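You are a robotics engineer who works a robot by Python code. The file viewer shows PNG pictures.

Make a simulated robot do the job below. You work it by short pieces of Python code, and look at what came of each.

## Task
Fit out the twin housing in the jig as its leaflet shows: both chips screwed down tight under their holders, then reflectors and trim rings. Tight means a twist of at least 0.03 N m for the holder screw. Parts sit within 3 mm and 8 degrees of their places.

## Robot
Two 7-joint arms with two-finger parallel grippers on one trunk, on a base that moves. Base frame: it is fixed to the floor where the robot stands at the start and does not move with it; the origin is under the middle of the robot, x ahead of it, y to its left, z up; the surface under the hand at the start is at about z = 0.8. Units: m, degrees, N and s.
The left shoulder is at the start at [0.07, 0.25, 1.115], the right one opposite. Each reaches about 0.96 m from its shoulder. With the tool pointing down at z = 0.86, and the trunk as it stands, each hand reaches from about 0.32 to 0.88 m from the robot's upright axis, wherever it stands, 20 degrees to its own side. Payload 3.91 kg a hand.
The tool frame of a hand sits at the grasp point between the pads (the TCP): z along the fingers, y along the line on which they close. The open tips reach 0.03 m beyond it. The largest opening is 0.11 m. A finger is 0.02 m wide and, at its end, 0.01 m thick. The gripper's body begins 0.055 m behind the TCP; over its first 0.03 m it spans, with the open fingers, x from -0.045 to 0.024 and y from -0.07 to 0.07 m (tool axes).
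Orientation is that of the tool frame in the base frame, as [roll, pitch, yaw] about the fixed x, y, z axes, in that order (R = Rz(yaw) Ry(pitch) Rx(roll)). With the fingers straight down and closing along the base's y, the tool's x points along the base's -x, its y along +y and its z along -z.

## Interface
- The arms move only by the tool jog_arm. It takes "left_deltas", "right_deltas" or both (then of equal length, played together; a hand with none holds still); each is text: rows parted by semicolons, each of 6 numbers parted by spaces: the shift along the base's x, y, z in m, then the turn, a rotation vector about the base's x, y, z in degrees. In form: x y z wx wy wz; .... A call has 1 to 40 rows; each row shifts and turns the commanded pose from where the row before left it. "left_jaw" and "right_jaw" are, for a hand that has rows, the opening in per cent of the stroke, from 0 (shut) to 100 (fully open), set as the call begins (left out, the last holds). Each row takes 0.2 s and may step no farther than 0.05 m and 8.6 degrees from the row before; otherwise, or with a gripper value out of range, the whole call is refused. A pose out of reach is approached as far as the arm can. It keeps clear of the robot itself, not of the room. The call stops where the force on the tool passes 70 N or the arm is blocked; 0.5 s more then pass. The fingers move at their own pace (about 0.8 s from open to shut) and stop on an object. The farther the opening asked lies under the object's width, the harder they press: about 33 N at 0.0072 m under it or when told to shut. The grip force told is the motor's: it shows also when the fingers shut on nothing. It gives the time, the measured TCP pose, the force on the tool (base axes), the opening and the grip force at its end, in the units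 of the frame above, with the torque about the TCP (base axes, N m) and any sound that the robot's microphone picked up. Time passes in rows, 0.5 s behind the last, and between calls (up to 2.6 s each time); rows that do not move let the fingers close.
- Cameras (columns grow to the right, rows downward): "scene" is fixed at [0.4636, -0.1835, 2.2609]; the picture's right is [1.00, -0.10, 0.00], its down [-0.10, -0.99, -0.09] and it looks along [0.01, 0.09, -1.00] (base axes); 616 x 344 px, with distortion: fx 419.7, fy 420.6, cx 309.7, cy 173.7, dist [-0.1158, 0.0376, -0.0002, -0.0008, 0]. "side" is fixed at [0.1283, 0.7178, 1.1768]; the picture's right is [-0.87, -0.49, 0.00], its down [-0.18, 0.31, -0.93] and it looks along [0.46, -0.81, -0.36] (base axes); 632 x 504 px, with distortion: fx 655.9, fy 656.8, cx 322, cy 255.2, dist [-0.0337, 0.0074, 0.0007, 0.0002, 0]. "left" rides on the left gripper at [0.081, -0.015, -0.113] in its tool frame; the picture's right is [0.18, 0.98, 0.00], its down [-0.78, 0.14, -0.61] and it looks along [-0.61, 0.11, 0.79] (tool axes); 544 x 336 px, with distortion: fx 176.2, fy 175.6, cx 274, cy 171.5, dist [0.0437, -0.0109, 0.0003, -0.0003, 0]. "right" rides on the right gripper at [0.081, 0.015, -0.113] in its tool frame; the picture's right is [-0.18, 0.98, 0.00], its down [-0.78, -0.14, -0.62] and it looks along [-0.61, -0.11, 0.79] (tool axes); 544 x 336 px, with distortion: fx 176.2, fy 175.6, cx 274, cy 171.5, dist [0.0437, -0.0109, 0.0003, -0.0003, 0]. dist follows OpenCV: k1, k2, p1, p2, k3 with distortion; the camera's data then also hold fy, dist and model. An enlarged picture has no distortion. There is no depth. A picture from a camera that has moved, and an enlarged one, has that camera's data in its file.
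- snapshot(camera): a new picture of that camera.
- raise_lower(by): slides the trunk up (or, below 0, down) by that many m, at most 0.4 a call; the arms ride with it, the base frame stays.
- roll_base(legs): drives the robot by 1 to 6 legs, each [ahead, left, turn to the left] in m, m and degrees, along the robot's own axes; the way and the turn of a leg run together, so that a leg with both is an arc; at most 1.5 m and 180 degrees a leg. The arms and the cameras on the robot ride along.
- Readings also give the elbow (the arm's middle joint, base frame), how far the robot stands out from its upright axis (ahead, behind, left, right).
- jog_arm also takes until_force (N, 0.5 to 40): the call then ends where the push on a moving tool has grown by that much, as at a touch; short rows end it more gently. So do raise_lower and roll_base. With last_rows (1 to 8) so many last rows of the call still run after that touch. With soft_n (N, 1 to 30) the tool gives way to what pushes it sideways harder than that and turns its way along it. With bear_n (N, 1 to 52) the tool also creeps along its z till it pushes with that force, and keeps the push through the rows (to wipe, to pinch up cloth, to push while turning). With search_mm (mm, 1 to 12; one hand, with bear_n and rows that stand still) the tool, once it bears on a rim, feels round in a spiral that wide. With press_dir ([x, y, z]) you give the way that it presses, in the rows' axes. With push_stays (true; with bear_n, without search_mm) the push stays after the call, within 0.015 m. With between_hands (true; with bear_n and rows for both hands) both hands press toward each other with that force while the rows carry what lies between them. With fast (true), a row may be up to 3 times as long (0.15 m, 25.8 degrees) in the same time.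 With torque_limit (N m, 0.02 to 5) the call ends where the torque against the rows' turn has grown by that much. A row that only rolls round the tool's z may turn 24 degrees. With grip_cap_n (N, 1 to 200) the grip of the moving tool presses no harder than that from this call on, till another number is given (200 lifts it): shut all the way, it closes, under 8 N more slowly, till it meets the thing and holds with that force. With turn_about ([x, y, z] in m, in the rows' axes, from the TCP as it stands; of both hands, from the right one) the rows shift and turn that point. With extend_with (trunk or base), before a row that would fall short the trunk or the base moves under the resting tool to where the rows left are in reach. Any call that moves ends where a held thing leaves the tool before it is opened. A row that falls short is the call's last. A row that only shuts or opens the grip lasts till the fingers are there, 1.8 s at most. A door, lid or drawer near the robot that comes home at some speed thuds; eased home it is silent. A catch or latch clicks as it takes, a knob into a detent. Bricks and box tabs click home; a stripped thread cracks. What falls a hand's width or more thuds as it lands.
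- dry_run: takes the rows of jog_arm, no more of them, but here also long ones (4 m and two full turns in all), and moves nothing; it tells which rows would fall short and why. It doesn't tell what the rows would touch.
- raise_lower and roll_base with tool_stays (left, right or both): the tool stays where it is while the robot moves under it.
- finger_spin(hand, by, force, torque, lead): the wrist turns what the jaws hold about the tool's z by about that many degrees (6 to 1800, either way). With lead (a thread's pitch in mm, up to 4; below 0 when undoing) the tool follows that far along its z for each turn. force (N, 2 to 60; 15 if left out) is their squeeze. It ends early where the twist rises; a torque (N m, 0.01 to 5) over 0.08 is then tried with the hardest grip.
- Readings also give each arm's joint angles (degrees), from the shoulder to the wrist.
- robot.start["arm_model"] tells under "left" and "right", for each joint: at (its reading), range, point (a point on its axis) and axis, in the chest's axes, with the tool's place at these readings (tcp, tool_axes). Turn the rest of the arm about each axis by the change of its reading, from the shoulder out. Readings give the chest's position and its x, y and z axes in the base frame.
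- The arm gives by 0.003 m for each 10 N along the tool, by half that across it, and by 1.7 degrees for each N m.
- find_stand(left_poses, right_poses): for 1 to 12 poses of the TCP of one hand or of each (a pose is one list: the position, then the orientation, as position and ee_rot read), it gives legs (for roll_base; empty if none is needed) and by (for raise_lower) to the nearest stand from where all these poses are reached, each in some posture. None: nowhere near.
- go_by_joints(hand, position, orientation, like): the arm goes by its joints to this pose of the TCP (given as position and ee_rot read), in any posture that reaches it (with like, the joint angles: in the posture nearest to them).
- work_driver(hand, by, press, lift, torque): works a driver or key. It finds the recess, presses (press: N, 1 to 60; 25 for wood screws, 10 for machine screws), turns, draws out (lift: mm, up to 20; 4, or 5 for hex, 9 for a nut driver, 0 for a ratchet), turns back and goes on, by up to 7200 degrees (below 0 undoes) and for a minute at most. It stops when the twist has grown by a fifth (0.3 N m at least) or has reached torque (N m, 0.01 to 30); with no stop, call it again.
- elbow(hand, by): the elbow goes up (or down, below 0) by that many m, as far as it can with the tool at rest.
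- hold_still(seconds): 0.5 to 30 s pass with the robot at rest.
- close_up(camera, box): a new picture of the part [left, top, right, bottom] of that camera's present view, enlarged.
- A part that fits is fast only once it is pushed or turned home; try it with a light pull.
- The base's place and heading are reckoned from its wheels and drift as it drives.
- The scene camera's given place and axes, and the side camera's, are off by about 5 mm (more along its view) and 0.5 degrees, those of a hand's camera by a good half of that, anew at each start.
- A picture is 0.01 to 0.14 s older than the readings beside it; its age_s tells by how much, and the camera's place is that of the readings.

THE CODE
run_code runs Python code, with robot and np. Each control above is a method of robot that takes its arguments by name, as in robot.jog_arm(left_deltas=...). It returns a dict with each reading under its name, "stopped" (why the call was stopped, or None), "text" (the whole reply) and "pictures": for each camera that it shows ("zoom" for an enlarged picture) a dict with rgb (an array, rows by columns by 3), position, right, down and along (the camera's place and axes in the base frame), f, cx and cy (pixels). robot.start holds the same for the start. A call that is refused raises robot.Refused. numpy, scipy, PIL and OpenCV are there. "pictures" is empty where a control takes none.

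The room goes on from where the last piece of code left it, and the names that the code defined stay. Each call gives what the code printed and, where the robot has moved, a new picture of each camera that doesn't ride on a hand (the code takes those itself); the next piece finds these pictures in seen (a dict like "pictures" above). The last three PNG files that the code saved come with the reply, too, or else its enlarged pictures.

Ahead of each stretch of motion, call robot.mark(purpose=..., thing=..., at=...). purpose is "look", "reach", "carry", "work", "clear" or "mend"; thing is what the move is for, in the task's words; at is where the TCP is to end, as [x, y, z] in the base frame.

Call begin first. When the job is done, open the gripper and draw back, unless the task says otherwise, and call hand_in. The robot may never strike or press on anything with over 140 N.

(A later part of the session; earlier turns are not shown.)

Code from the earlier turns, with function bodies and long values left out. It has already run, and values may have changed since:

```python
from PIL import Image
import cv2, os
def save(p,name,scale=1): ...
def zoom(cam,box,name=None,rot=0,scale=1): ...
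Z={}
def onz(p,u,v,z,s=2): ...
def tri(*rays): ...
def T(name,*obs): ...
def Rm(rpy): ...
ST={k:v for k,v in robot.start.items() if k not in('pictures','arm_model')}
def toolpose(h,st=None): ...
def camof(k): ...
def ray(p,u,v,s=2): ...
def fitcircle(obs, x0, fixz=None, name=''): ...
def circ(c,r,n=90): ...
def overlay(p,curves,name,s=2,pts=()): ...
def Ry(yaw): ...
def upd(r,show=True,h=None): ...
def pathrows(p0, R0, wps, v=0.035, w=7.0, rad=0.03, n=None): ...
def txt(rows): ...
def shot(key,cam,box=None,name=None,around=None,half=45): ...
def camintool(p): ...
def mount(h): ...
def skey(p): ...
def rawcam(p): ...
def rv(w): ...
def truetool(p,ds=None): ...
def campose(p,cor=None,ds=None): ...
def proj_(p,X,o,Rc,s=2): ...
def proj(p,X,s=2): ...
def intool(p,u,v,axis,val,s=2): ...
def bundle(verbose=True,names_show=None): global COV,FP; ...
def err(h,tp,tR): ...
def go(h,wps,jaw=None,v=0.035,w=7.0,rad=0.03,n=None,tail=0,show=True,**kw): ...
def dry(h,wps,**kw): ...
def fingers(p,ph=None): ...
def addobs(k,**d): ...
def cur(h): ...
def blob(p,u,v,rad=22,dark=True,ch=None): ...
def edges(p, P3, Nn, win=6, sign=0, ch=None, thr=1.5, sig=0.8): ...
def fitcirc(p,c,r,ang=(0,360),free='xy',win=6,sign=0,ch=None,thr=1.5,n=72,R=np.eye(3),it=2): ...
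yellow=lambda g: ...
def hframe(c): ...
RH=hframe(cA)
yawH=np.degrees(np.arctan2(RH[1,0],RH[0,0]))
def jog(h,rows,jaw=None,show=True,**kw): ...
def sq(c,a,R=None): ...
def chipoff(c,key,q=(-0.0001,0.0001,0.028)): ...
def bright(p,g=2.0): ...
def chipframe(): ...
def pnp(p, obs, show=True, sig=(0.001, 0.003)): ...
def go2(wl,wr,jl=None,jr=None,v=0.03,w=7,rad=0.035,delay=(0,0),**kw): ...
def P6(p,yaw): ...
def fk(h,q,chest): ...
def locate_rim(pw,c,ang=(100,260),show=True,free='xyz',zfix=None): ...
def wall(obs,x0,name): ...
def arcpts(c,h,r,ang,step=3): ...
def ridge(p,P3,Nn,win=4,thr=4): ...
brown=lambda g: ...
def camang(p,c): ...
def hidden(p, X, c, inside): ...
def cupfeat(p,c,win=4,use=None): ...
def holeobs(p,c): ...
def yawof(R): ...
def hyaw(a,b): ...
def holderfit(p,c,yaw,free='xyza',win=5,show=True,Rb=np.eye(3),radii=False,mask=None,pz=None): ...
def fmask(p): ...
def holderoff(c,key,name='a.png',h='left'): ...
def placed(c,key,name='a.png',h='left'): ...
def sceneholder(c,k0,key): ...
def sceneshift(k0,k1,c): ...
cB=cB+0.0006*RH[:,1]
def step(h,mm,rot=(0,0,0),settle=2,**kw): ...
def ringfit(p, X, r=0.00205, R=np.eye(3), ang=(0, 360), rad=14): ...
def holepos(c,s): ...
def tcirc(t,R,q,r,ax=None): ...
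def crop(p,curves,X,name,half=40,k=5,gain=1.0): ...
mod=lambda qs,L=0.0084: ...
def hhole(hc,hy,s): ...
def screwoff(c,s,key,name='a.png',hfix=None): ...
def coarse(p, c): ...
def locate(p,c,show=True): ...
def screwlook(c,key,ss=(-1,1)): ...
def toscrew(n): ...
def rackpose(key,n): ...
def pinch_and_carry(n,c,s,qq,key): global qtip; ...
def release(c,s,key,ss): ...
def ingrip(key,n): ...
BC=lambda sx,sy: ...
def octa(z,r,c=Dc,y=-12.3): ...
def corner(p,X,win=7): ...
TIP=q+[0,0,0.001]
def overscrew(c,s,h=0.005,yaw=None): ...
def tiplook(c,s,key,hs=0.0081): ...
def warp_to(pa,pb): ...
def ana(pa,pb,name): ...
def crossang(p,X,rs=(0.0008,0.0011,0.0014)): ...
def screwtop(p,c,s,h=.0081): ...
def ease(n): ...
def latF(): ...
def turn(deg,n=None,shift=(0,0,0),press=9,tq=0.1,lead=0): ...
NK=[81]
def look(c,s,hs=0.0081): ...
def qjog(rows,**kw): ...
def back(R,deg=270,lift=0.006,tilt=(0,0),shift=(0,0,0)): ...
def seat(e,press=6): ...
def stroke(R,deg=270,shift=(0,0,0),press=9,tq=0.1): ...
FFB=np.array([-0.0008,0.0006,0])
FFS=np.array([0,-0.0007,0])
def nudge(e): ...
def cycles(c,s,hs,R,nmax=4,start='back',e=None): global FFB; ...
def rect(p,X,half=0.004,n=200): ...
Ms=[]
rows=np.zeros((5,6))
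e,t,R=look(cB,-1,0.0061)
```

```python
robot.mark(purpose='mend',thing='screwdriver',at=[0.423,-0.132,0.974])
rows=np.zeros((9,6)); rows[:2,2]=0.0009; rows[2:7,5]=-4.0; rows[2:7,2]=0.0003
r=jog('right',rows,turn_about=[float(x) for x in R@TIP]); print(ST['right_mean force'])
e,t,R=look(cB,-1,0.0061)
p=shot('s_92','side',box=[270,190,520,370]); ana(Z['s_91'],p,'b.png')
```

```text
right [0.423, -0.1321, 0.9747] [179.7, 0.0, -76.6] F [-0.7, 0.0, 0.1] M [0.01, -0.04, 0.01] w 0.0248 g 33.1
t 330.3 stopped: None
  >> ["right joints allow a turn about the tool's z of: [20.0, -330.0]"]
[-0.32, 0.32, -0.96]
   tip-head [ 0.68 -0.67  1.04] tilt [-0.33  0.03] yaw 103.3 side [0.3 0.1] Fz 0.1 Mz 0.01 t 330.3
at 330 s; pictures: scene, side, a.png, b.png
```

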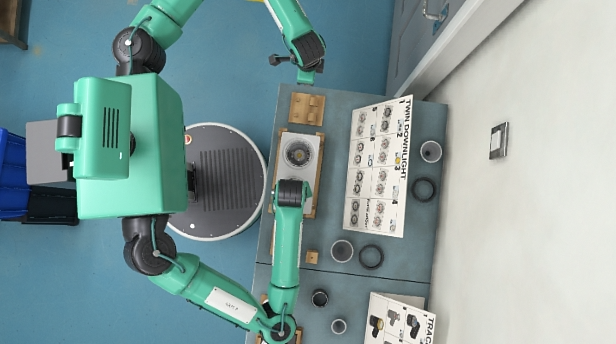

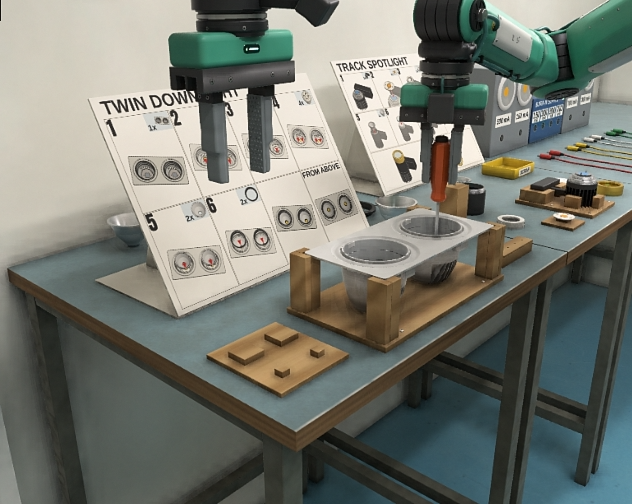

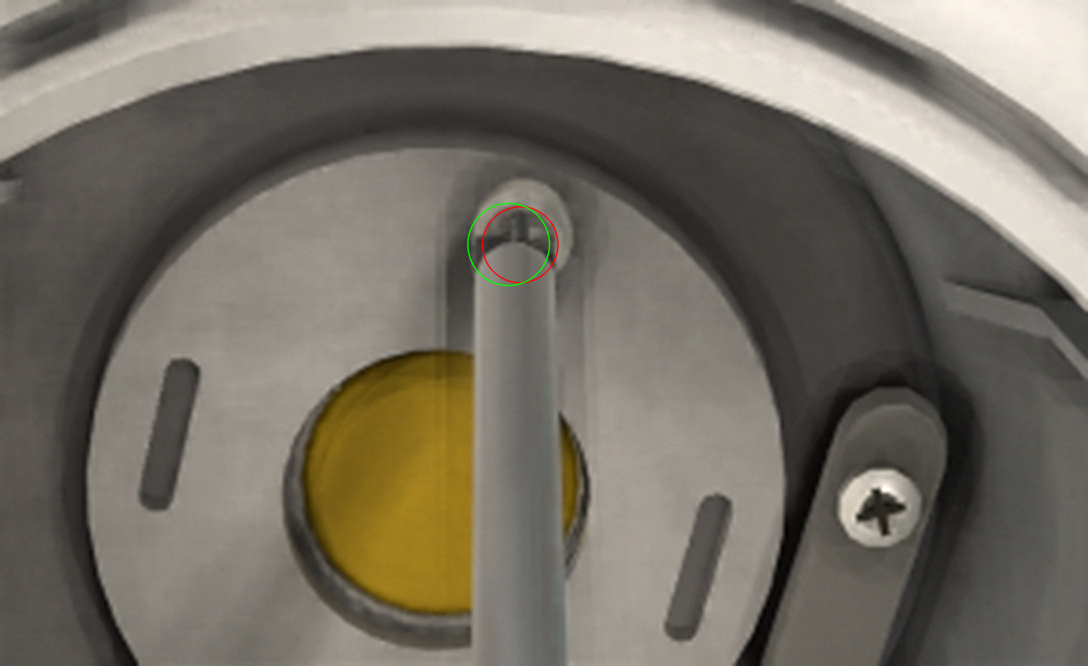

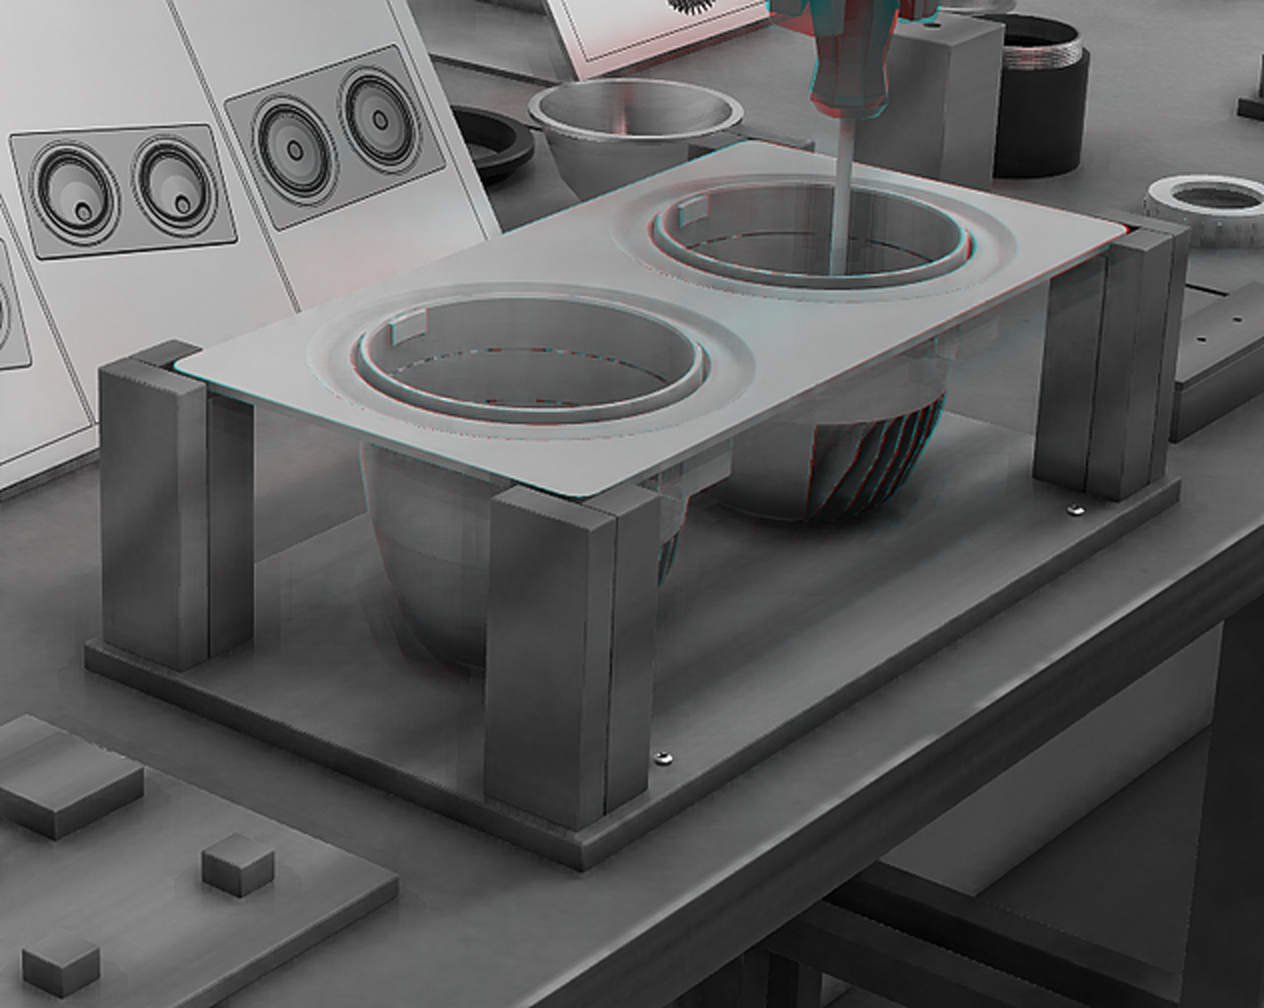

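```python
def transfer(c,s,h=0.006,yaw=47.0,up=0.006,via=None):
    p0,R0=cur('right'); y0=yawof(R0); turn=(yaw-y0)%360
    tg,Rr=overscrew(c,s,h,yaw); d=tg-p0
    n=max(int(np.ceil(turn/24))+1,8); wt=ease(n); sg=np.cumsum(wt)
    sm=lambda x:np.clip(x,0,1)**2*(3-2*np.clip(x,0,1))
    lat=sm((sg-0.12)/0.75); zz=d[2]*sm(sg/0.25)+up*(sm(sg/0.25)-sm((sg-0.7)/0.3))
    P=np.stack([d[0]*lat,d[1]*lat,zz],1); rows=np.zeros((n,6)); rows[:,:3]=np.diff(np.vstack([[0,0,0],P]),axis=0); rows[:,5]=turn*wt
    tl=np.degrees(R0[:2,2]); rows[0,3:5]=[-tl[1],tl[0]]
    rows=np.vstack([rows,np.zeros((2,6))])
    dr=robot.dry_run(right_deltas=txt(rows))['text']; print(dr)
    if 'every row' not in dr: return
    robot.mark(purpose='reach',thing='holder screw',at=[float(x) for x in tg]); return jog('right',rows,fast=True)
transfer(cB,1,h=0.005,up=0.002)
e,t,R=look(cB,1,0.0081)
p=shot('r_B2','right',around=cB+[0,0,0.005],half=20); save(bright(p,1.3),'b.png',2)
X,sc=screwtop(p,cB,-1,.0061); print(np.round(RH.T@(X-holepos(cB,-1))*1000,2),round(sc),np.round(crossang(p,X-[0,0,.0003]),1))
p2=shot('r_h3','right',around=t+R@[0,0,0.07],half=60)
a=Z['r_72w']
def toolwarp(pa,pb):
    H_,W_=pb['rgb'].shape[:2]; vv,uu=np.mgrid[:H_,:W_]
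    ta,Ra=truetool(pa); tb,Rb=truetool(pb); ob,Rcb=campose(pb)
    d=np.stack([(uu-pb['cx'])/pb['f'],(vv-pb['cy'])/pb.get('fy',pb['f']),np.ones_like(uu,float)],-1).reshape(-1,3)@Rcb.T
    q=(ob+0.2*d-tb)@Rb; uv=(proj(pa,ta+q@Ra.T,1)-.5).reshape(H_,W_,2).astype(np.float32)
    return cv2.remap(pa['rgb'],uv[...,0],uv[...,1],cv2.INTER_CUBIC)
A=toolwarp(Z['r_70w'],p2).astype(float); B=p2['rgb'].astype(float)
im=np.stack([B[...,0],A[...,0],A[...,0]],-1); Image.fromarray(cv2.resize(np.clip(im*1.4,0,255).astype(np.uint8),None,fx=2,fy=2,interpolation=cv2.INTER_CUBIC)).save('c.png')
```

```text
every row is in reach
right [0.4308, -0.103, 0.979] [-179.8, -0.4, -132.7] F [0.5, 0.1, -0.8] M [0.0, 0.01, 0.01] w 0.0248 g 32.8
t 333.9 stopped: None
  >> ["right joints allow a turn about the tool's z of: [320.0, -30.0]"]
   tip-head [ 0.05 -0.44  4.74] tilt [-0.02 -0.37] yaw 47.4 side [-0.1  0. ] Fz -0.8 Mz 0.01 t 333.9
[0.13 0.06 6.1 ] 80 [55.3  4.8]
at 334 s; pictures: scene, side, a.png, b.png, c.png
```

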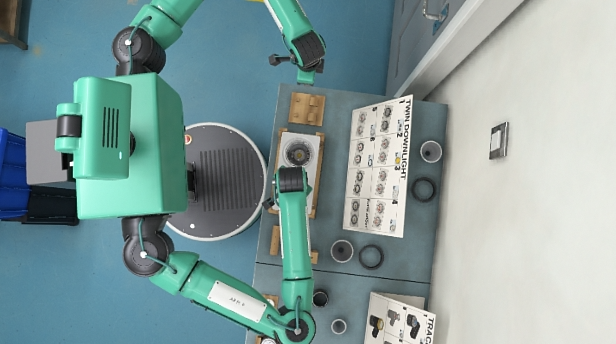

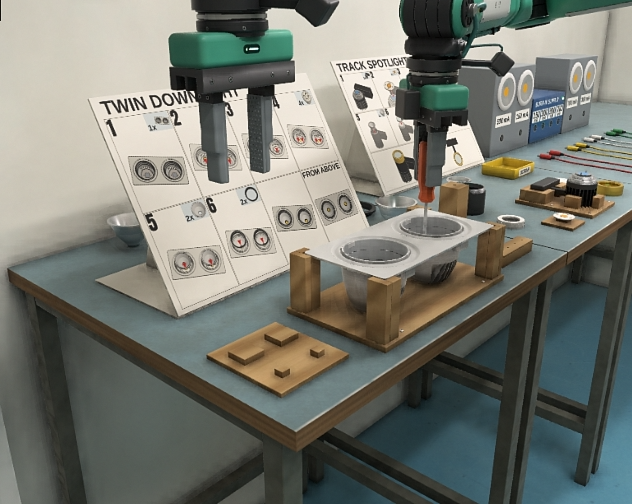

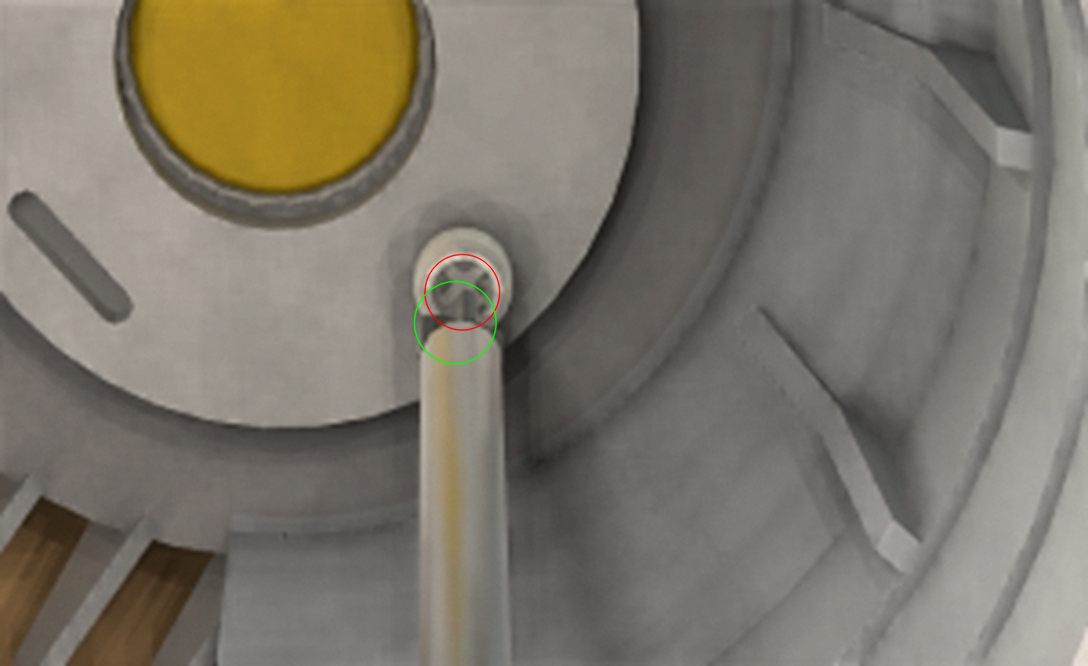

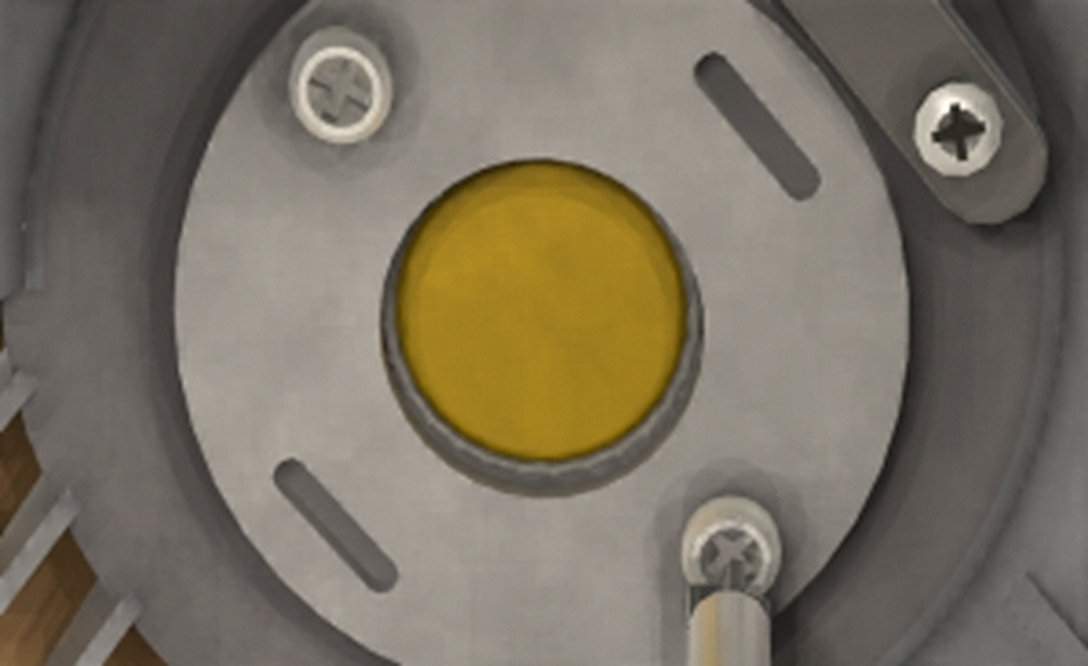

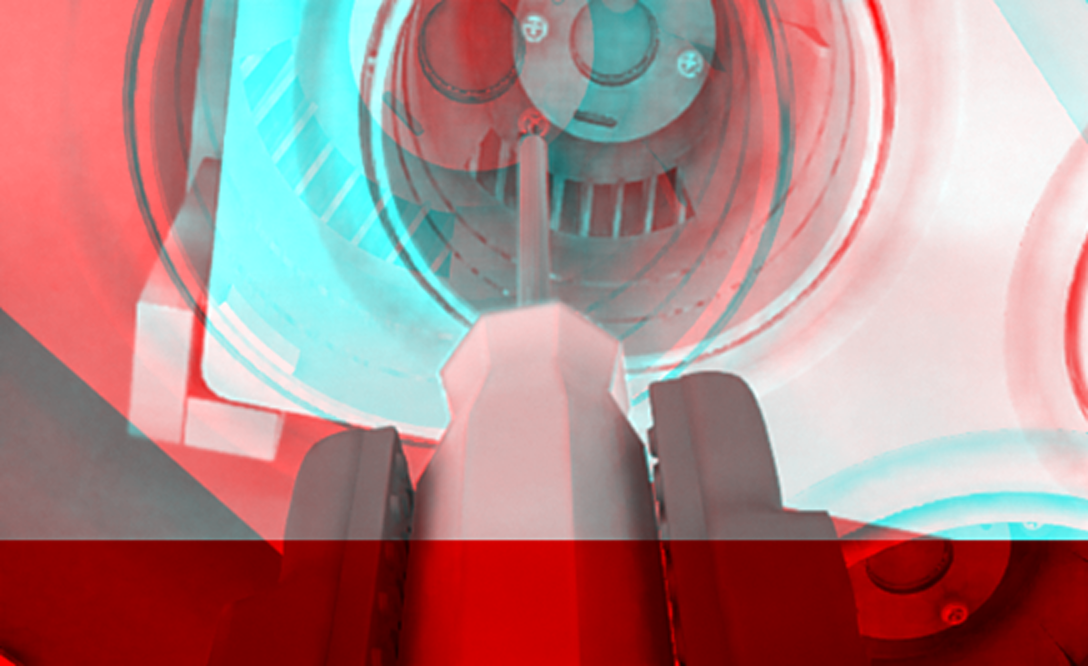

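```python
TIP=np.array([0.00009,0.00012,0.14078])
VIEW={}
def look(c,s,hs=0.0081,other=None):
    NK[0]+=1; key='r_%d'%NK[0]
    pw=shot(key+'w','right',around=c+[0,0,0.04],half=70); p=shot(key,'right',around=c+[0,0,0.006],half=22)
    t,R=locate([pw],c,show=False); rawcam(p); moving=p['_k']!=pw['_k']
    tip=t+R@TIP; X=holepos(c,s)+[0,0,hs]; e=tip-X
    print('  ',key,'tip-head',np.round(e*1000,2),'tilt',np.round(np.degrees(R[:2,2]),2),'yaw %.1f'%yawof(R),'side',np.round(latF()[:2],1),'Fz',ST['right_force'][2],'Mz',ST['right_moment'][2],'t',ST['time_s'],'MOVING' if moving else '')
    overlay(bright(p,1.3),[circ(X,.00205),circ(t+R@(TIP-[0,0,.001]),.0022)],'a.png'); return e,t,R
def seat(e):
    return qjog([[-e[0],-e[1],-0.3*e[2],0,0,0],[0,0,-0.7*e[2]-0.0008,0,0,0],[0,0,-0.0012,0,0,0],[0]*6])
def cycles(c,s,hs,R,nmax=4,start='back',e=None,deg=270):
    global FFB
    r=None
    for i in range(nmax):
        st=start if i==0 else 'back'
        if st=='back':
            back(R,shift=FFB,lift=0.0062); e,t,R=look(c,s,hs); FFB=FFB-0.3*np.array([e[0],e[1],0])
            if ST['right_force'][2]<-2.2: print('stuck?'); return hs,R,None,e
        if st in('back','seat'):
            if np.linalg.norm(e[:2])>0.003 or e[2]<0.0003: print('off; stop'); return hs,R,None,e
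            seat(e); e,t,R=look(c,s,hs)
        for k in range(2):
            if 0.00085<np.linalg.norm(e[:2])<0.0018 and e[2]>-0.0015: nudge(e); e,t,R=look(c,s,hs)
        if np.linalg.norm(e[:2])>0.00085: print('not seated; stop'); return hs,R,None,e
        y1=yawof(R)-deg
        r=stroke(R,deg,shift=FFS*deg/270,press=8); e,t,R=look(c,s,hs); print('stroke',i,'tip at %.2f'%((hs+e[2])*1000)); hs-=deg/360*0.0005
        if r['stopped'] or abs((yawof(R)-y1+180)%360-180)>4 or np.linalg.norm(e[:2])>0.0008 or e[2]<-0.002: return hs,R,r,e
    return hs,R,r,e
e,t,R=look(cB,1,0.0081)
robot.mark(purpose='work',thing='holder screw',at=[float(x) for x in overscrew(cB,1,-0.003)[0]])
hs,R,r,e=cycles(cB,1,0.0081,R,2,'seat',e)
```

```text
r_110 tip-head [ 0.08 -0.01  4.74] tilt [ 0.01 -0.36] yaw 47.4 side [-0.1  0. ] Fz -0.8 Mz 0.01 t 333.9 
   r_111 tip-head [ 0.54 -0.42 -0.17] tilt [-0.04 -0.44] yaw 47.4 side [-0.3 -0.1] Fz 4.9 Mz -0.01 t 335.1 
   r_112 tip-head [-0.3  -0.3  -0.91] tilt [0.22 0.28] yaw 137.3 side [0.6 1.2] Fz 7.0 Mz 0.0 t 338.2 
stroke 0 tip at 7.19
   r_113 tip-head [-1.61 -1.51  2.16] tilt [ 0.02 -0.3 ] yaw 47.4 side [ 0.1 -0.2] Fz -0.7 Mz 0.0 t 341.6 
   r_114 tip-head [ 0.52  0.24 -0.42] tilt [ 0.09 -0.21] yaw 47.2 side [-0.2  0.4] Fz 5.5 Mz 0.0 t 342.6 
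   r_115 tip-head [ 0.22 -0.4  -2.31] tilt [0.49 0.31] yaw 137.4 side [-0.1  0.3] Fz 7.6 Mz 0.03 t 345.7 
stroke 1 tip at 5.42
at 346 s; pictures: scene, side, a.png
```

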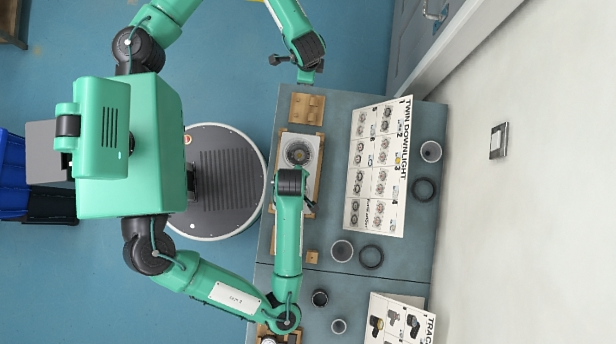

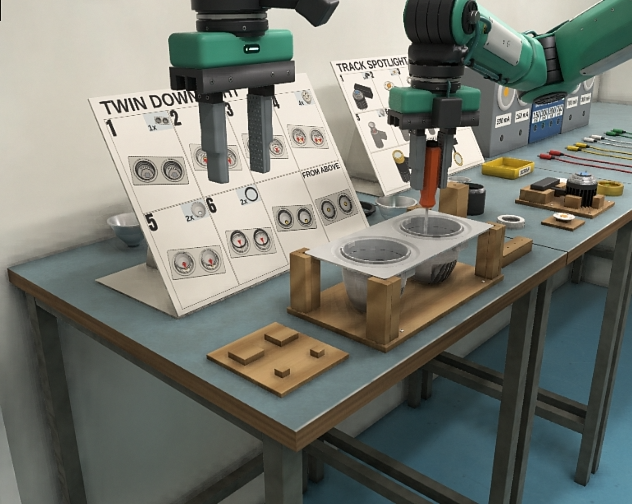

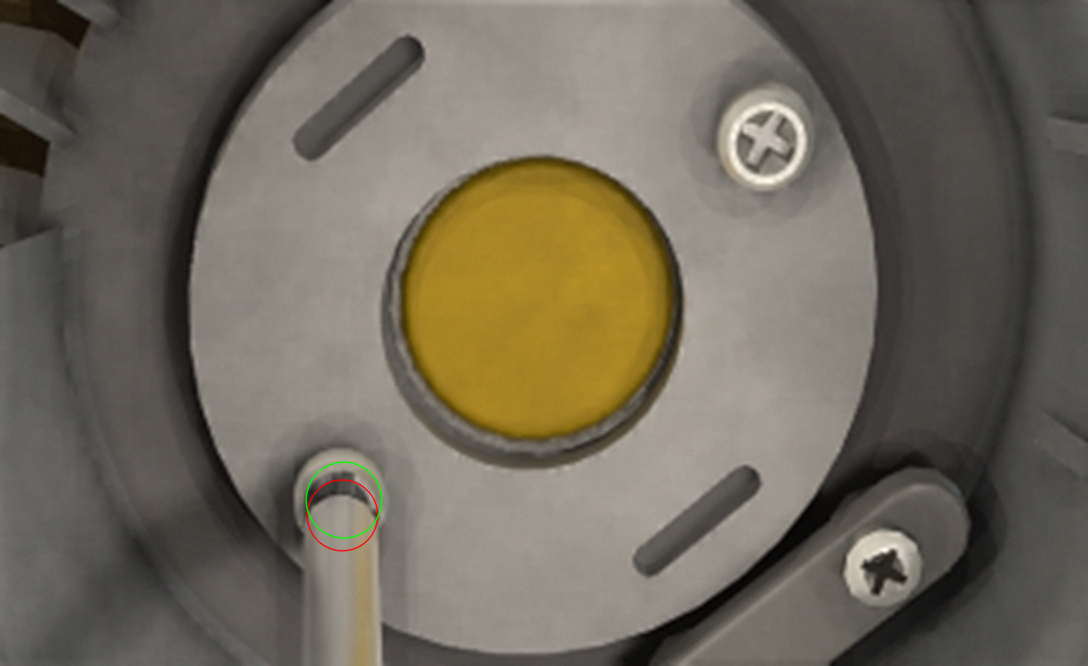

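```python
def shafthide(p,X,rad=0.004):
    t,R=truetool(p); o=campose(p)[0]; hid=np.zeros(len(X),bool)
    for a in np.linspace(0.0,0.6,120):
        q=(X+(o-X)*a-t)@R; hid|=(np.hypot(q[:,0],q[:,1])<np.where(q[:,2]>0.058,rad,0.014))&(q[:,2]<0.143)
    return hid
def heights(c,keys,ss,hs):
    rays={s:[] for s in ss}; rh=[]
    for k in keys:
        p=Z[k]; mk=lambda X:shafthide(p,X)|hidden(p,X,c,True)|np.any([np.linalg.norm((X-holepos(c,s))[:,:2],axis=1)<0.0045 for s in(-1,1)],0)
        hc,hy,m=holderfit(p,c+[0,0,.0036],yawH,free='xy',mask=mk,show=False); o=campose(p)[0]; rh.append((o,(hc-o)/np.linalg.norm(hc-o)))
        for s,h in zip(ss,hs):
            uv,sc=ringfit(p,holepos(c,s)+[0,0,h],rad=8)
            if sc>40: rays[s].append(ray(p,*uv))
    Hc,e=tri(*rh); print('holder',np.round(RH.T@(Hc-c)*1000,2),np.round(np.array(e)*1000,2))
    for s in ss:
        if len(rays[s])>1:
            X,e=tri(*rays[s]); print('screw',s,np.round(RH.T@(X-holepos(c,s))*1000,2),np.round(np.array(e)*1000,2),'over holder %.2f'%((X[2]-Hc[2])*1000))
heights(cB,['r_110','r_112'],[-1],[.0061]); heights(cB,['r_113','r_115'],[-1],[.0061]); heights(cB,['r_114','r_115'],[-1],[.0061])
print('before'); heights(cB,['r_65','r_70','r_76'],[-1,1],[.0081,.0081])
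Ms=[]
for i in range(8):
    r=qjog([[0]*6]); Ms.append(r['right_force']+r['right_moment'])
Ms=np.array(Ms); print(Ms.mean(0),Ms.std(0),ST['time_s'])
```

```text
holder [0.63 0.64 4.01] [0.05 0.05]
screw -1 [0.02 0.   6.69] [0.03 0.03] over holder 2.67
holder [0.59 0.68 3.96] [0.06 0.06]
screw -1 [-0.1  -0.03  6.81] [0.02 0.02] over holder 2.85
holder [0.59 0.65 3.96] [0.03 0.03]
screw -1 [-0.1  -0.04  6.82] [0.02 0.02] over holder 2.86
before
holder [-0.16  0.4   3.7 ] [0.06 0.1  0.16]
screw -1 [0.13 0.06 7.6 ] [0.01 0.07 0.07] over holder 3.90
screw 1 [0.07 0.01 7.99] [0.02 0.08 0.09] over holder 4.28
[-0.05    0.7     7.475   0.0638 -0.0025 -0.0112] [0.495  0.4743 0.4893 0.0099 0.0148 0.0226] 348.5
at 349 s; pictures: scene, side
```

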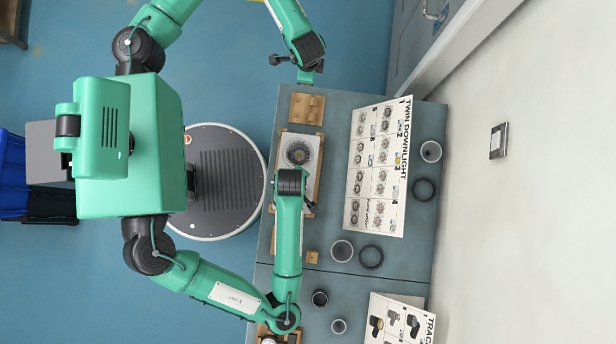

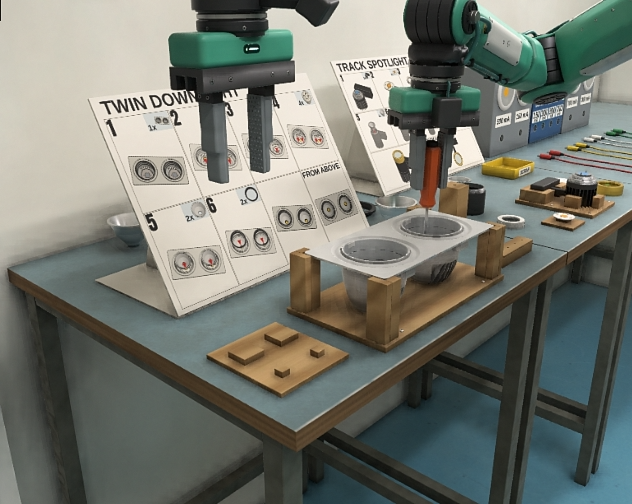

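```python
def twist(n=4):
    Ms=[ST['right_force']+ST['right_moment']]
    for i in range(n):
        r=qjog([[0]*6]); Ms.append(r['right_force']+r['right_moment'])
    Ms=np.array(Ms); print('   twist %.3f +- %.3f  Fz %.1f sd %.1f'%(Ms[:,5].mean(),Ms[:,5].std()/np.sqrt(n),Ms[:,2].mean(),Ms[:,2].std())); return Ms[:,5].mean()
def out(Fz,deep=True):
    d=max(Fz,0)*0.0003
    qjog([[0,0,d,0,0,0],[0,0,0.0026,0,0,0],[0]*6]); f=ST['right_force'][2]; print('   lifted, Fz',f); return f>-2.0
def wind(R,deg=270,lift=0.002,shift=(0,0,0)):
    n=int(np.ceil(deg/22.6)); rows=np.zeros((n+2,6)); rows[0,2]=lift; tl=np.degrees(R[:2,2]); rows[1:1+n,5]=deg/n; rows[1:1+n,:3]=np.array(shift)/n
    return qjog(rows,turn_about=[float(x) for x in R@TIP])
def headh(c,s,key,h):
    p=Z[key]; X=holepos(c,s)+[0,0,h]; a0=camang(p,c)+yawH; uv,sc=ringfit(p,X,ang=(a0-100,a0+100),rad=7); o,d=ray(p,*uv); H=holepos(c,s)
    k=((H-o)[:2]@d[:2])/(d[:2]@d[:2]); Y=o+k*d; print('   head by sight %.2f (side miss %.2f, score %d)'%((Y[2]-c[2])*1000,np.linalg.norm((Y-H)[:2])*1000,sc))
for k in('r_110','r_113'): headh(cB,1,k,.0078); headh(cB,-1,k,.0067)
def cyc(c,s,hs,R,deg=270,tq=0.05,wdeg=270):
    if not out(ST['right_force'][2]): print('stuck'); return None
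    wind(R,wdeg,shift=FFB); e,t,R=look(c,s,hs); headh(c,s,'r_%d'%NK[0],hs)
    if np.linalg.norm(e[:2])>0.003 or e[2]<0.0003: print('off; stop'); return None
    return drive(c,s,hs,e,deg,tq)
def drive(c,s,hs,e,deg=270,tq=0.05):
    seat(e); e,t,R=look(c,s,hs)
    for k in range(2):
        if 0.00085<np.linalg.norm(e[:2])<0.0018 and e[2]>-0.0015: nudge(e); e,t,R=look(c,s,hs)
    if np.linalg.norm(e[:2])>0.00085: print('not seated; stop'); return None
    r=stroke(R,deg,shift=FFS*deg/270,press=8,tq=tq); e,t,R=look(c,s,hs); print('stroke: tip at %.2f'%((hs+e[2])*1000)); return r,e,R
FFB=np.array([-0.0003,0.0006,0])
res=cyc(cB,1,0.0075,R)
```

```text
head by sight 8.13 (side miss 0.13, score 68)
   head by sight 7.22 (side miss 0.01, score 79)
   head by sight 10.51 (side miss 0.34, score 35)
   head by sight 6.76 (side miss 0.06, score 79)
   lifted, Fz -0.3
   r_116 tip-head [0.39 2.3  2.06] tilt [ 0.05 -0.23] yaw 47.1 side [0.2 0.4] Fz -1.0 Mz 0.01 t 352.3 
   head by sight 7.57 (side miss 0.02, score 50)
   r_117 tip-head [-0.15 -0.46 -0.64] tilt [-0.01 -0.18] yaw 47.1 side [-0.1  0.1] Fz 1.7 Mz 0.0 t 353.2 
   r_118 tip-head [ 0.03 -0.36 -1.26] tilt [0.28 0.24] yaw 137.5 side [-0.4 -0.1] Fz 5.9 Mz 0.0 t 356.3 
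stroke: tip at 6.24
at 356 s; pictures: scene, side, a.png
```

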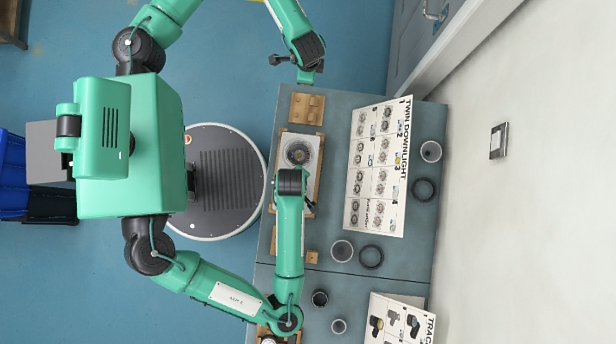

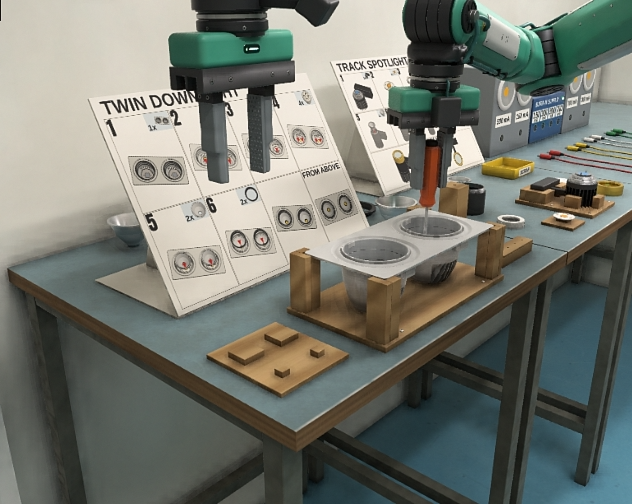

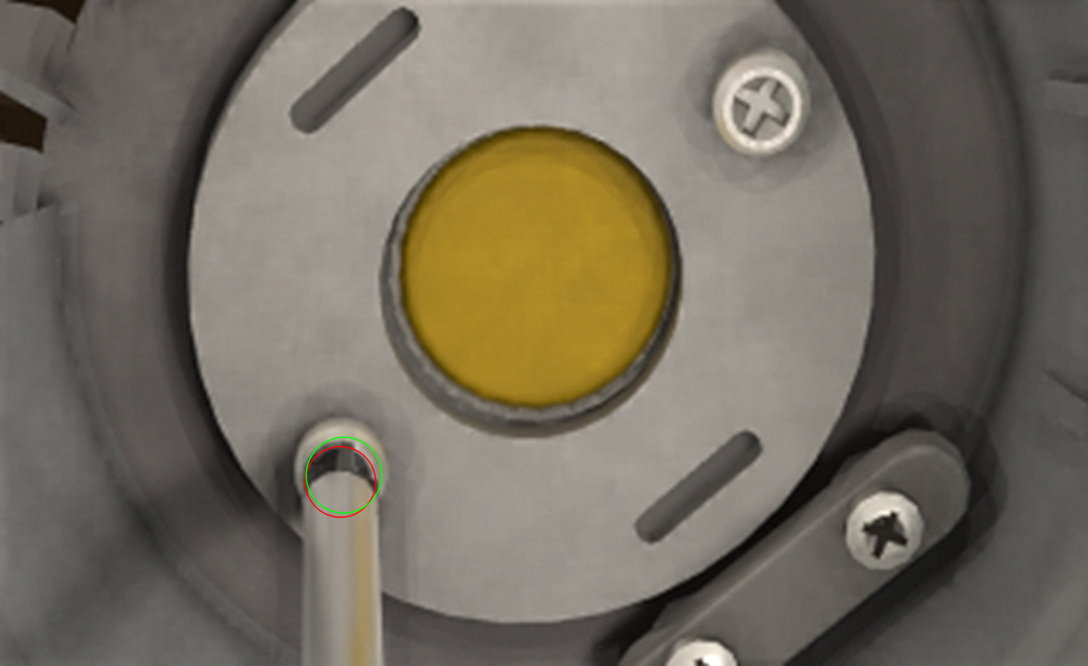

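```python
res=cyc(cB,1,0.0072,res[2])
if res and not res[0]['stopped']:
    tw=twist(2)
    if tw<0.025:
        res=cyc(cB,1,0.0068,res[2])
        if res: twist(4)
```

```text
lifted, Fz 0.7
   r_119 tip-head [-0.66  0.6   2.52] tilt [ 0.   -0.33] yaw 47.2 side [-0.  -0.1] Fz -0.5 Mz 0.0 t 360.3 
   head by sight 7.42 (side miss 0.00, score 53)
   r_120 tip-head [-0.27 -0.21 -0.92] tilt [-0.11 -0.41] yaw 46.9 side [-1.3 -0.6] Fz 4.8 Mz 0.02 t 361.3 
   r_121 tip-head [ 0.22 -0.45 -1.31] tilt [0.38 0.23] yaw 137.4 side [0.6 0.9] Fz 6.6 Mz 0.0 t 364.4 
stroke: tip at 5.89
   twist -0.003 +- 0.003  Fz 6.5 sd 0.7
   lifted, Fz 0.8
   r_122 tip-head [-1.05  0.33  2.64] tilt [ 0.14 -0.1 ] yaw 47.2 side [-0.   0.1] Fz -1.3 Mz 0.01 t 369.4 
   head by sight 6.98 (side miss 0.04, score 40)
   r_123 tip-head [ 0.09  0.21 -0.67] tilt [ 0.16 -0.08] yaw 47.0 side [-0.  -0.1] Fz 3.6 Mz 0.0 t 370.3 
   r_124 tip-head [ 0.13 -0.39 -1.22] tilt [0.33 0.13] yaw 137.2 side [-0.9  0.2] Fz 6.7 Mz 0.01 t 373.4 
stroke: tip at 5.58
   twist 0.016 +- 0.009  Fz 6.5 sd 0.9
at 375 s; pictures: scene, side, a.png
```

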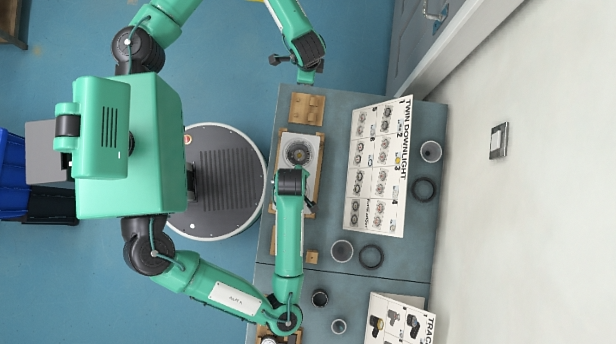

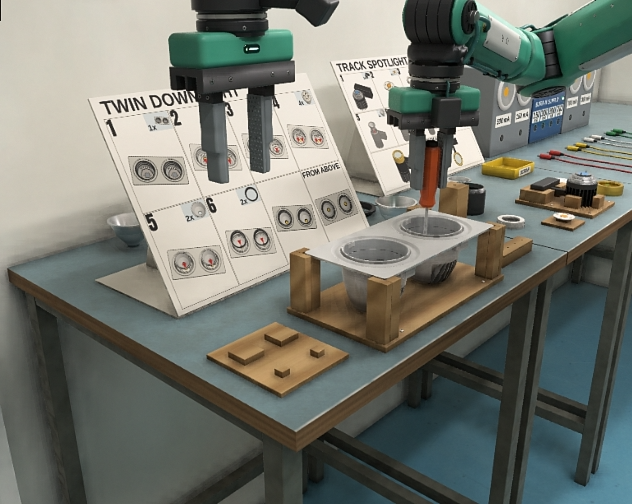

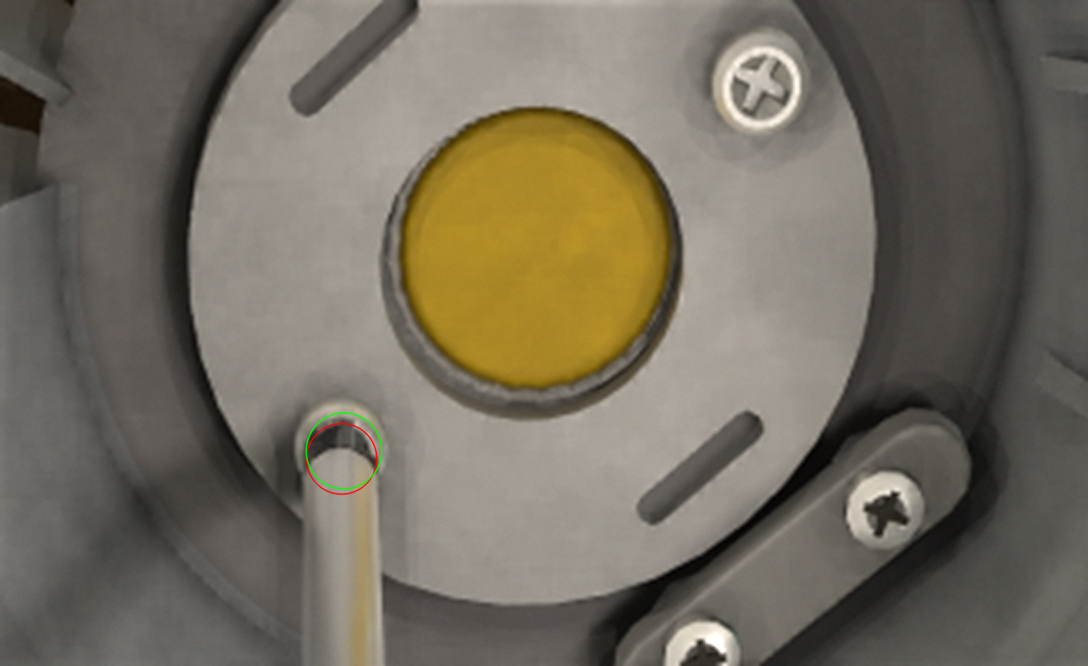

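```python
def slow(c,s,hs,R,deg=45,rate=9,tq=0.06,press=8):
    n=int(np.ceil(deg/rate)); rows=np.zeros((n,6)); rows[:,5]=-deg/n; rows[:,:3]=FFS*deg/270/n; rows[0,:3]+=latF()*0.0004
    r=qjog(rows,bear_n=press,torque_limit=tq,turn_about=[float(x) for x in R@TIP]); e,t,R=look(c,s,hs); print('   tip at %.2f'%((hs+e[2])*1000)); return r,e,R
R=res[2]; hs=0.0065
ok=out(ST['right_force'][2])
if ok:
    wind(R,270,shift=FFB); e,t,R=look(cB,1,hs); headh(cB,1,'r_%d'%NK[0],hs)
    seat(e); e,t,R=look(cB,1,hs)
    if np.linalg.norm(e[:2])<0.00085:
        for i in range(4):
            r,e,R=slow(cB,1,hs,R,67.5,11.3); tw=twist(2)
            if r['stopped'] or tw>0.035: break
```

```text
lifted, Fz 0.4
   r_125 tip-head [0.96 0.52 2.98] tilt [ 0.06 -0.22] yaw 47.2 side [-0.  -0.2] Fz -0.5 Mz 0.0 t 379.0 
   head by sight 5.95 (side miss 0.21, score 68)
   r_126 tip-head [ 0.08  0.19 -0.66] tilt [-0.03 -0.38] yaw 47.0 side [ 0.1 -0.5] Fz 2.4 Mz 0.01 t 379.9 
   r_127 tip-head [-0.    0.36 -0.96] tilt [-0.47 -0.08] yaw -20.1 side [-0.7  0.2] Fz 6.9 Mz -0.02 t 382.4 
   tip at 5.54
   twist -0.013 +- 0.018  Fz 6.8 sd 0.1
   r_128 tip-head [ 0.37  0.29 -1.  ] tilt [-0.11  0.45] yaw -87.6 side [0.1 0.2] Fz 6.3 Mz 0.03 t 385.5 
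   tip at 5.50
   twist 0.017 +- 0.009  Fz 6.2 sd 0.1
   r_129 tip-head [ 0.54 -0.12 -2.25] tilt [0.15 0.4 ] yaw -155.4 side [0.5 0. ] Fz 6.6 Mz 0.04 t 388.5 
   tip at 4.25
   twist 0.010 +- 0.017  Fz 6.6 sd 0.5
   >> stopped in row 5 (right hand): the torque grew by the amount asked; the commanded pose is now the measured one ['stopped in row 5 (right hand): the torque grew by the amount asked; the commanded pose is now the measured one']
   r_130 tip-head [ 0.41 -0.47 -2.2 ] tilt [ 0.66 -0.4 ] yaw 156.4 side [-0.  -0.4] Fz -0.9 Mz 0.0 t 391.7 
   tip at 4.30
   twist 0.007 +- 0.007  Fz -0.4 sd 0.9
at 392 s; pictures: scene, side, a.png
```

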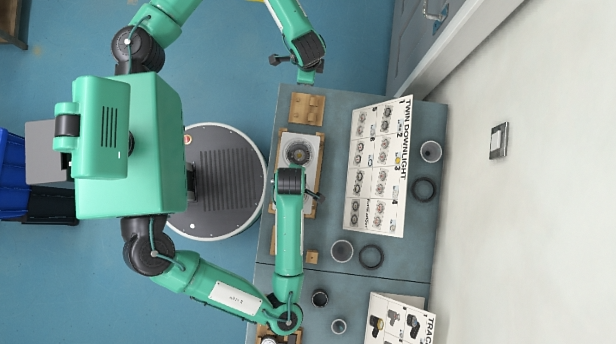

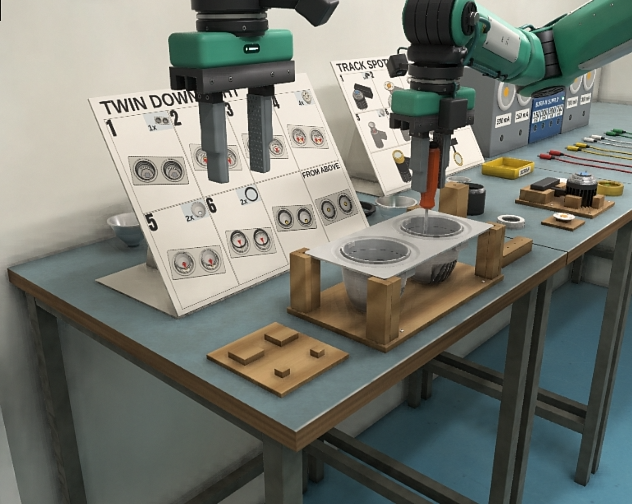

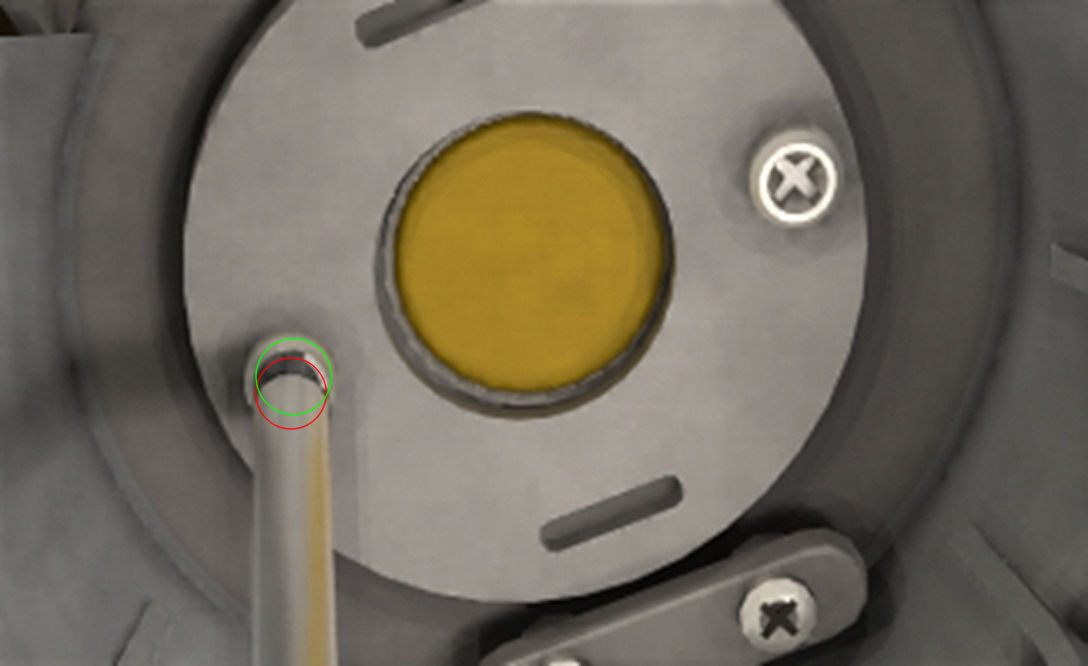

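```python
for i in range(3):
    r,e,R=slow(cB,1,0.0064,R,17,3.4,tq=0.15,press=5); tw=twist(5)
    if r['stopped'] or tw>0.08: break
```

```text
r_131 tip-head [ 0.18 -0.4  -2.19] tilt [ 0.49 -0.62] yaw 139.5 side [-0.4 -0.4] Fz 4.6 Mz 0.09 t 394.1 
   tip at 4.21
   twist 0.058 +- 0.009  Fz 4.3 sd 0.4
   r_132 tip-head [ 0.09 -0.46 -2.21] tilt [ 0.3  -0.49] yaw 122.6 side [-0.7 -0.1] Fz 3.3 Mz 0.06 t 397.2 
   tip at 4.19
   twist 0.057 +- 0.006  Fz 4.0 sd 0.6
   r_133 tip-head [ 0.01 -0.49 -2.23] tilt [ 0.31 -0.41] yaw 105.7 side [0.1 0.1] Fz 3.0 Mz 0.09 t 400.2 
   tip at 4.17
   twist 0.053 +- 0.011  Fz 3.8 sd 0.7
at 402 s; pictures: scene, side, a.png
```

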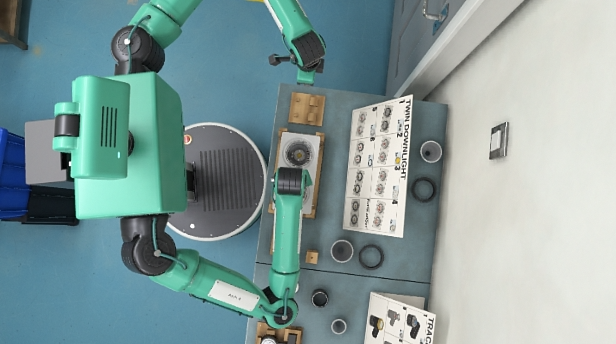

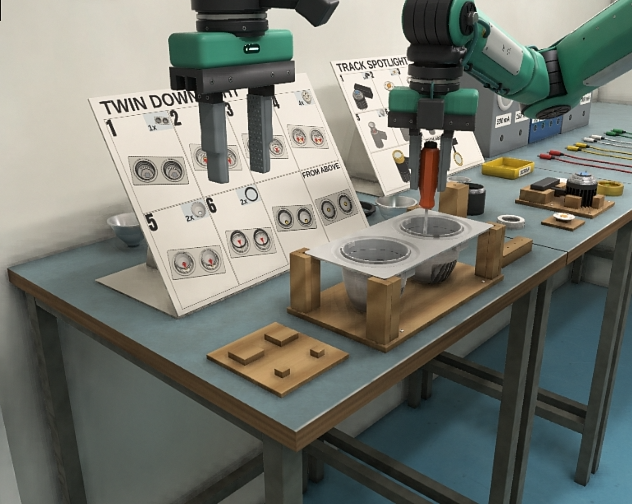

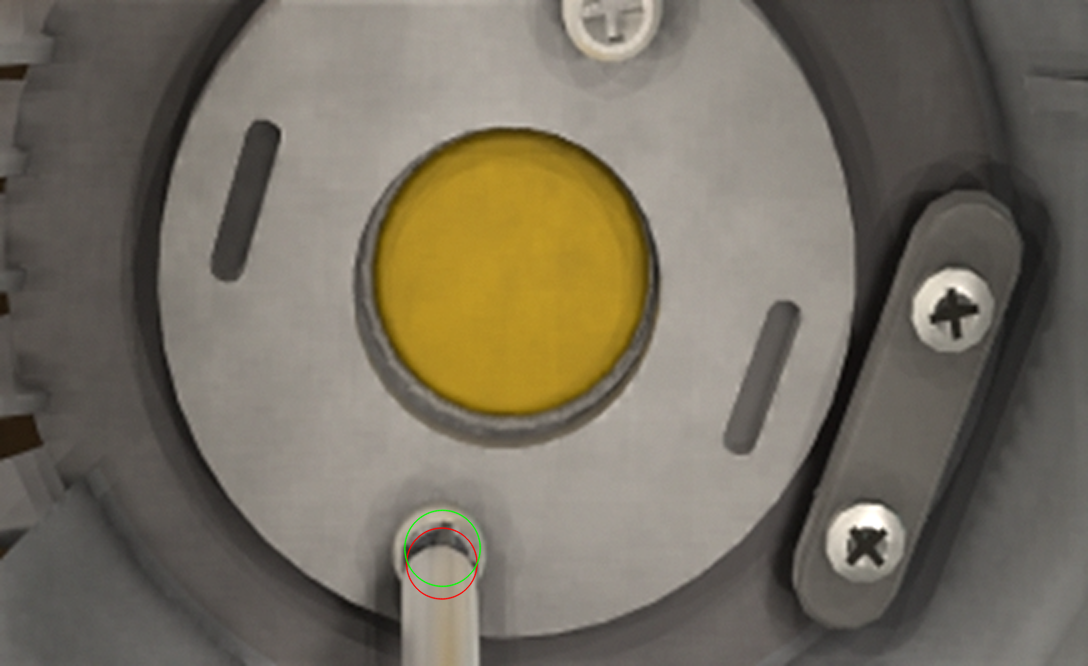

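```python
def free(R,backdeg=1.5):
    d=max(ST['right_force'][2],0)*0.0003
    qjog([[0,0,d,0,0,backdeg],[0,0,0.0014,0,0,0],[0,0,0.0014,0,0,0],[0]*6]); f=ST['right_force'][2]; print('   lifted, Fz',f,'Mz',ST['right_moment'][2]); return f>-2.0
robot.mark(purpose='clear',thing='holder screw',at=[float(x) for x in cur('right')[0]+[0,0,0.003]])
if free(R):
    e,t,R=look(cB,1,0.0064)
    p=Z['r_130']; X,sc=screwtop(p,cB,-1,.0065); ca=crossang(p,X-[0,0,.0003]); print('cross B-',ca)
    p=Z['r_124']; X,sc=screwtop(p,cB,-1,.0065); ca=crossang(p,X-[0,0,.0003]); print('cross B-',ca)
    Image.fromarray(np.clip(rect(p,X,n=400)*1.3,0,255).astype(np.uint8)).save('b.png')
```

```text
lifted, Fz -3.1 Mz 0.04
at 403 s; pictures: scene, side
```

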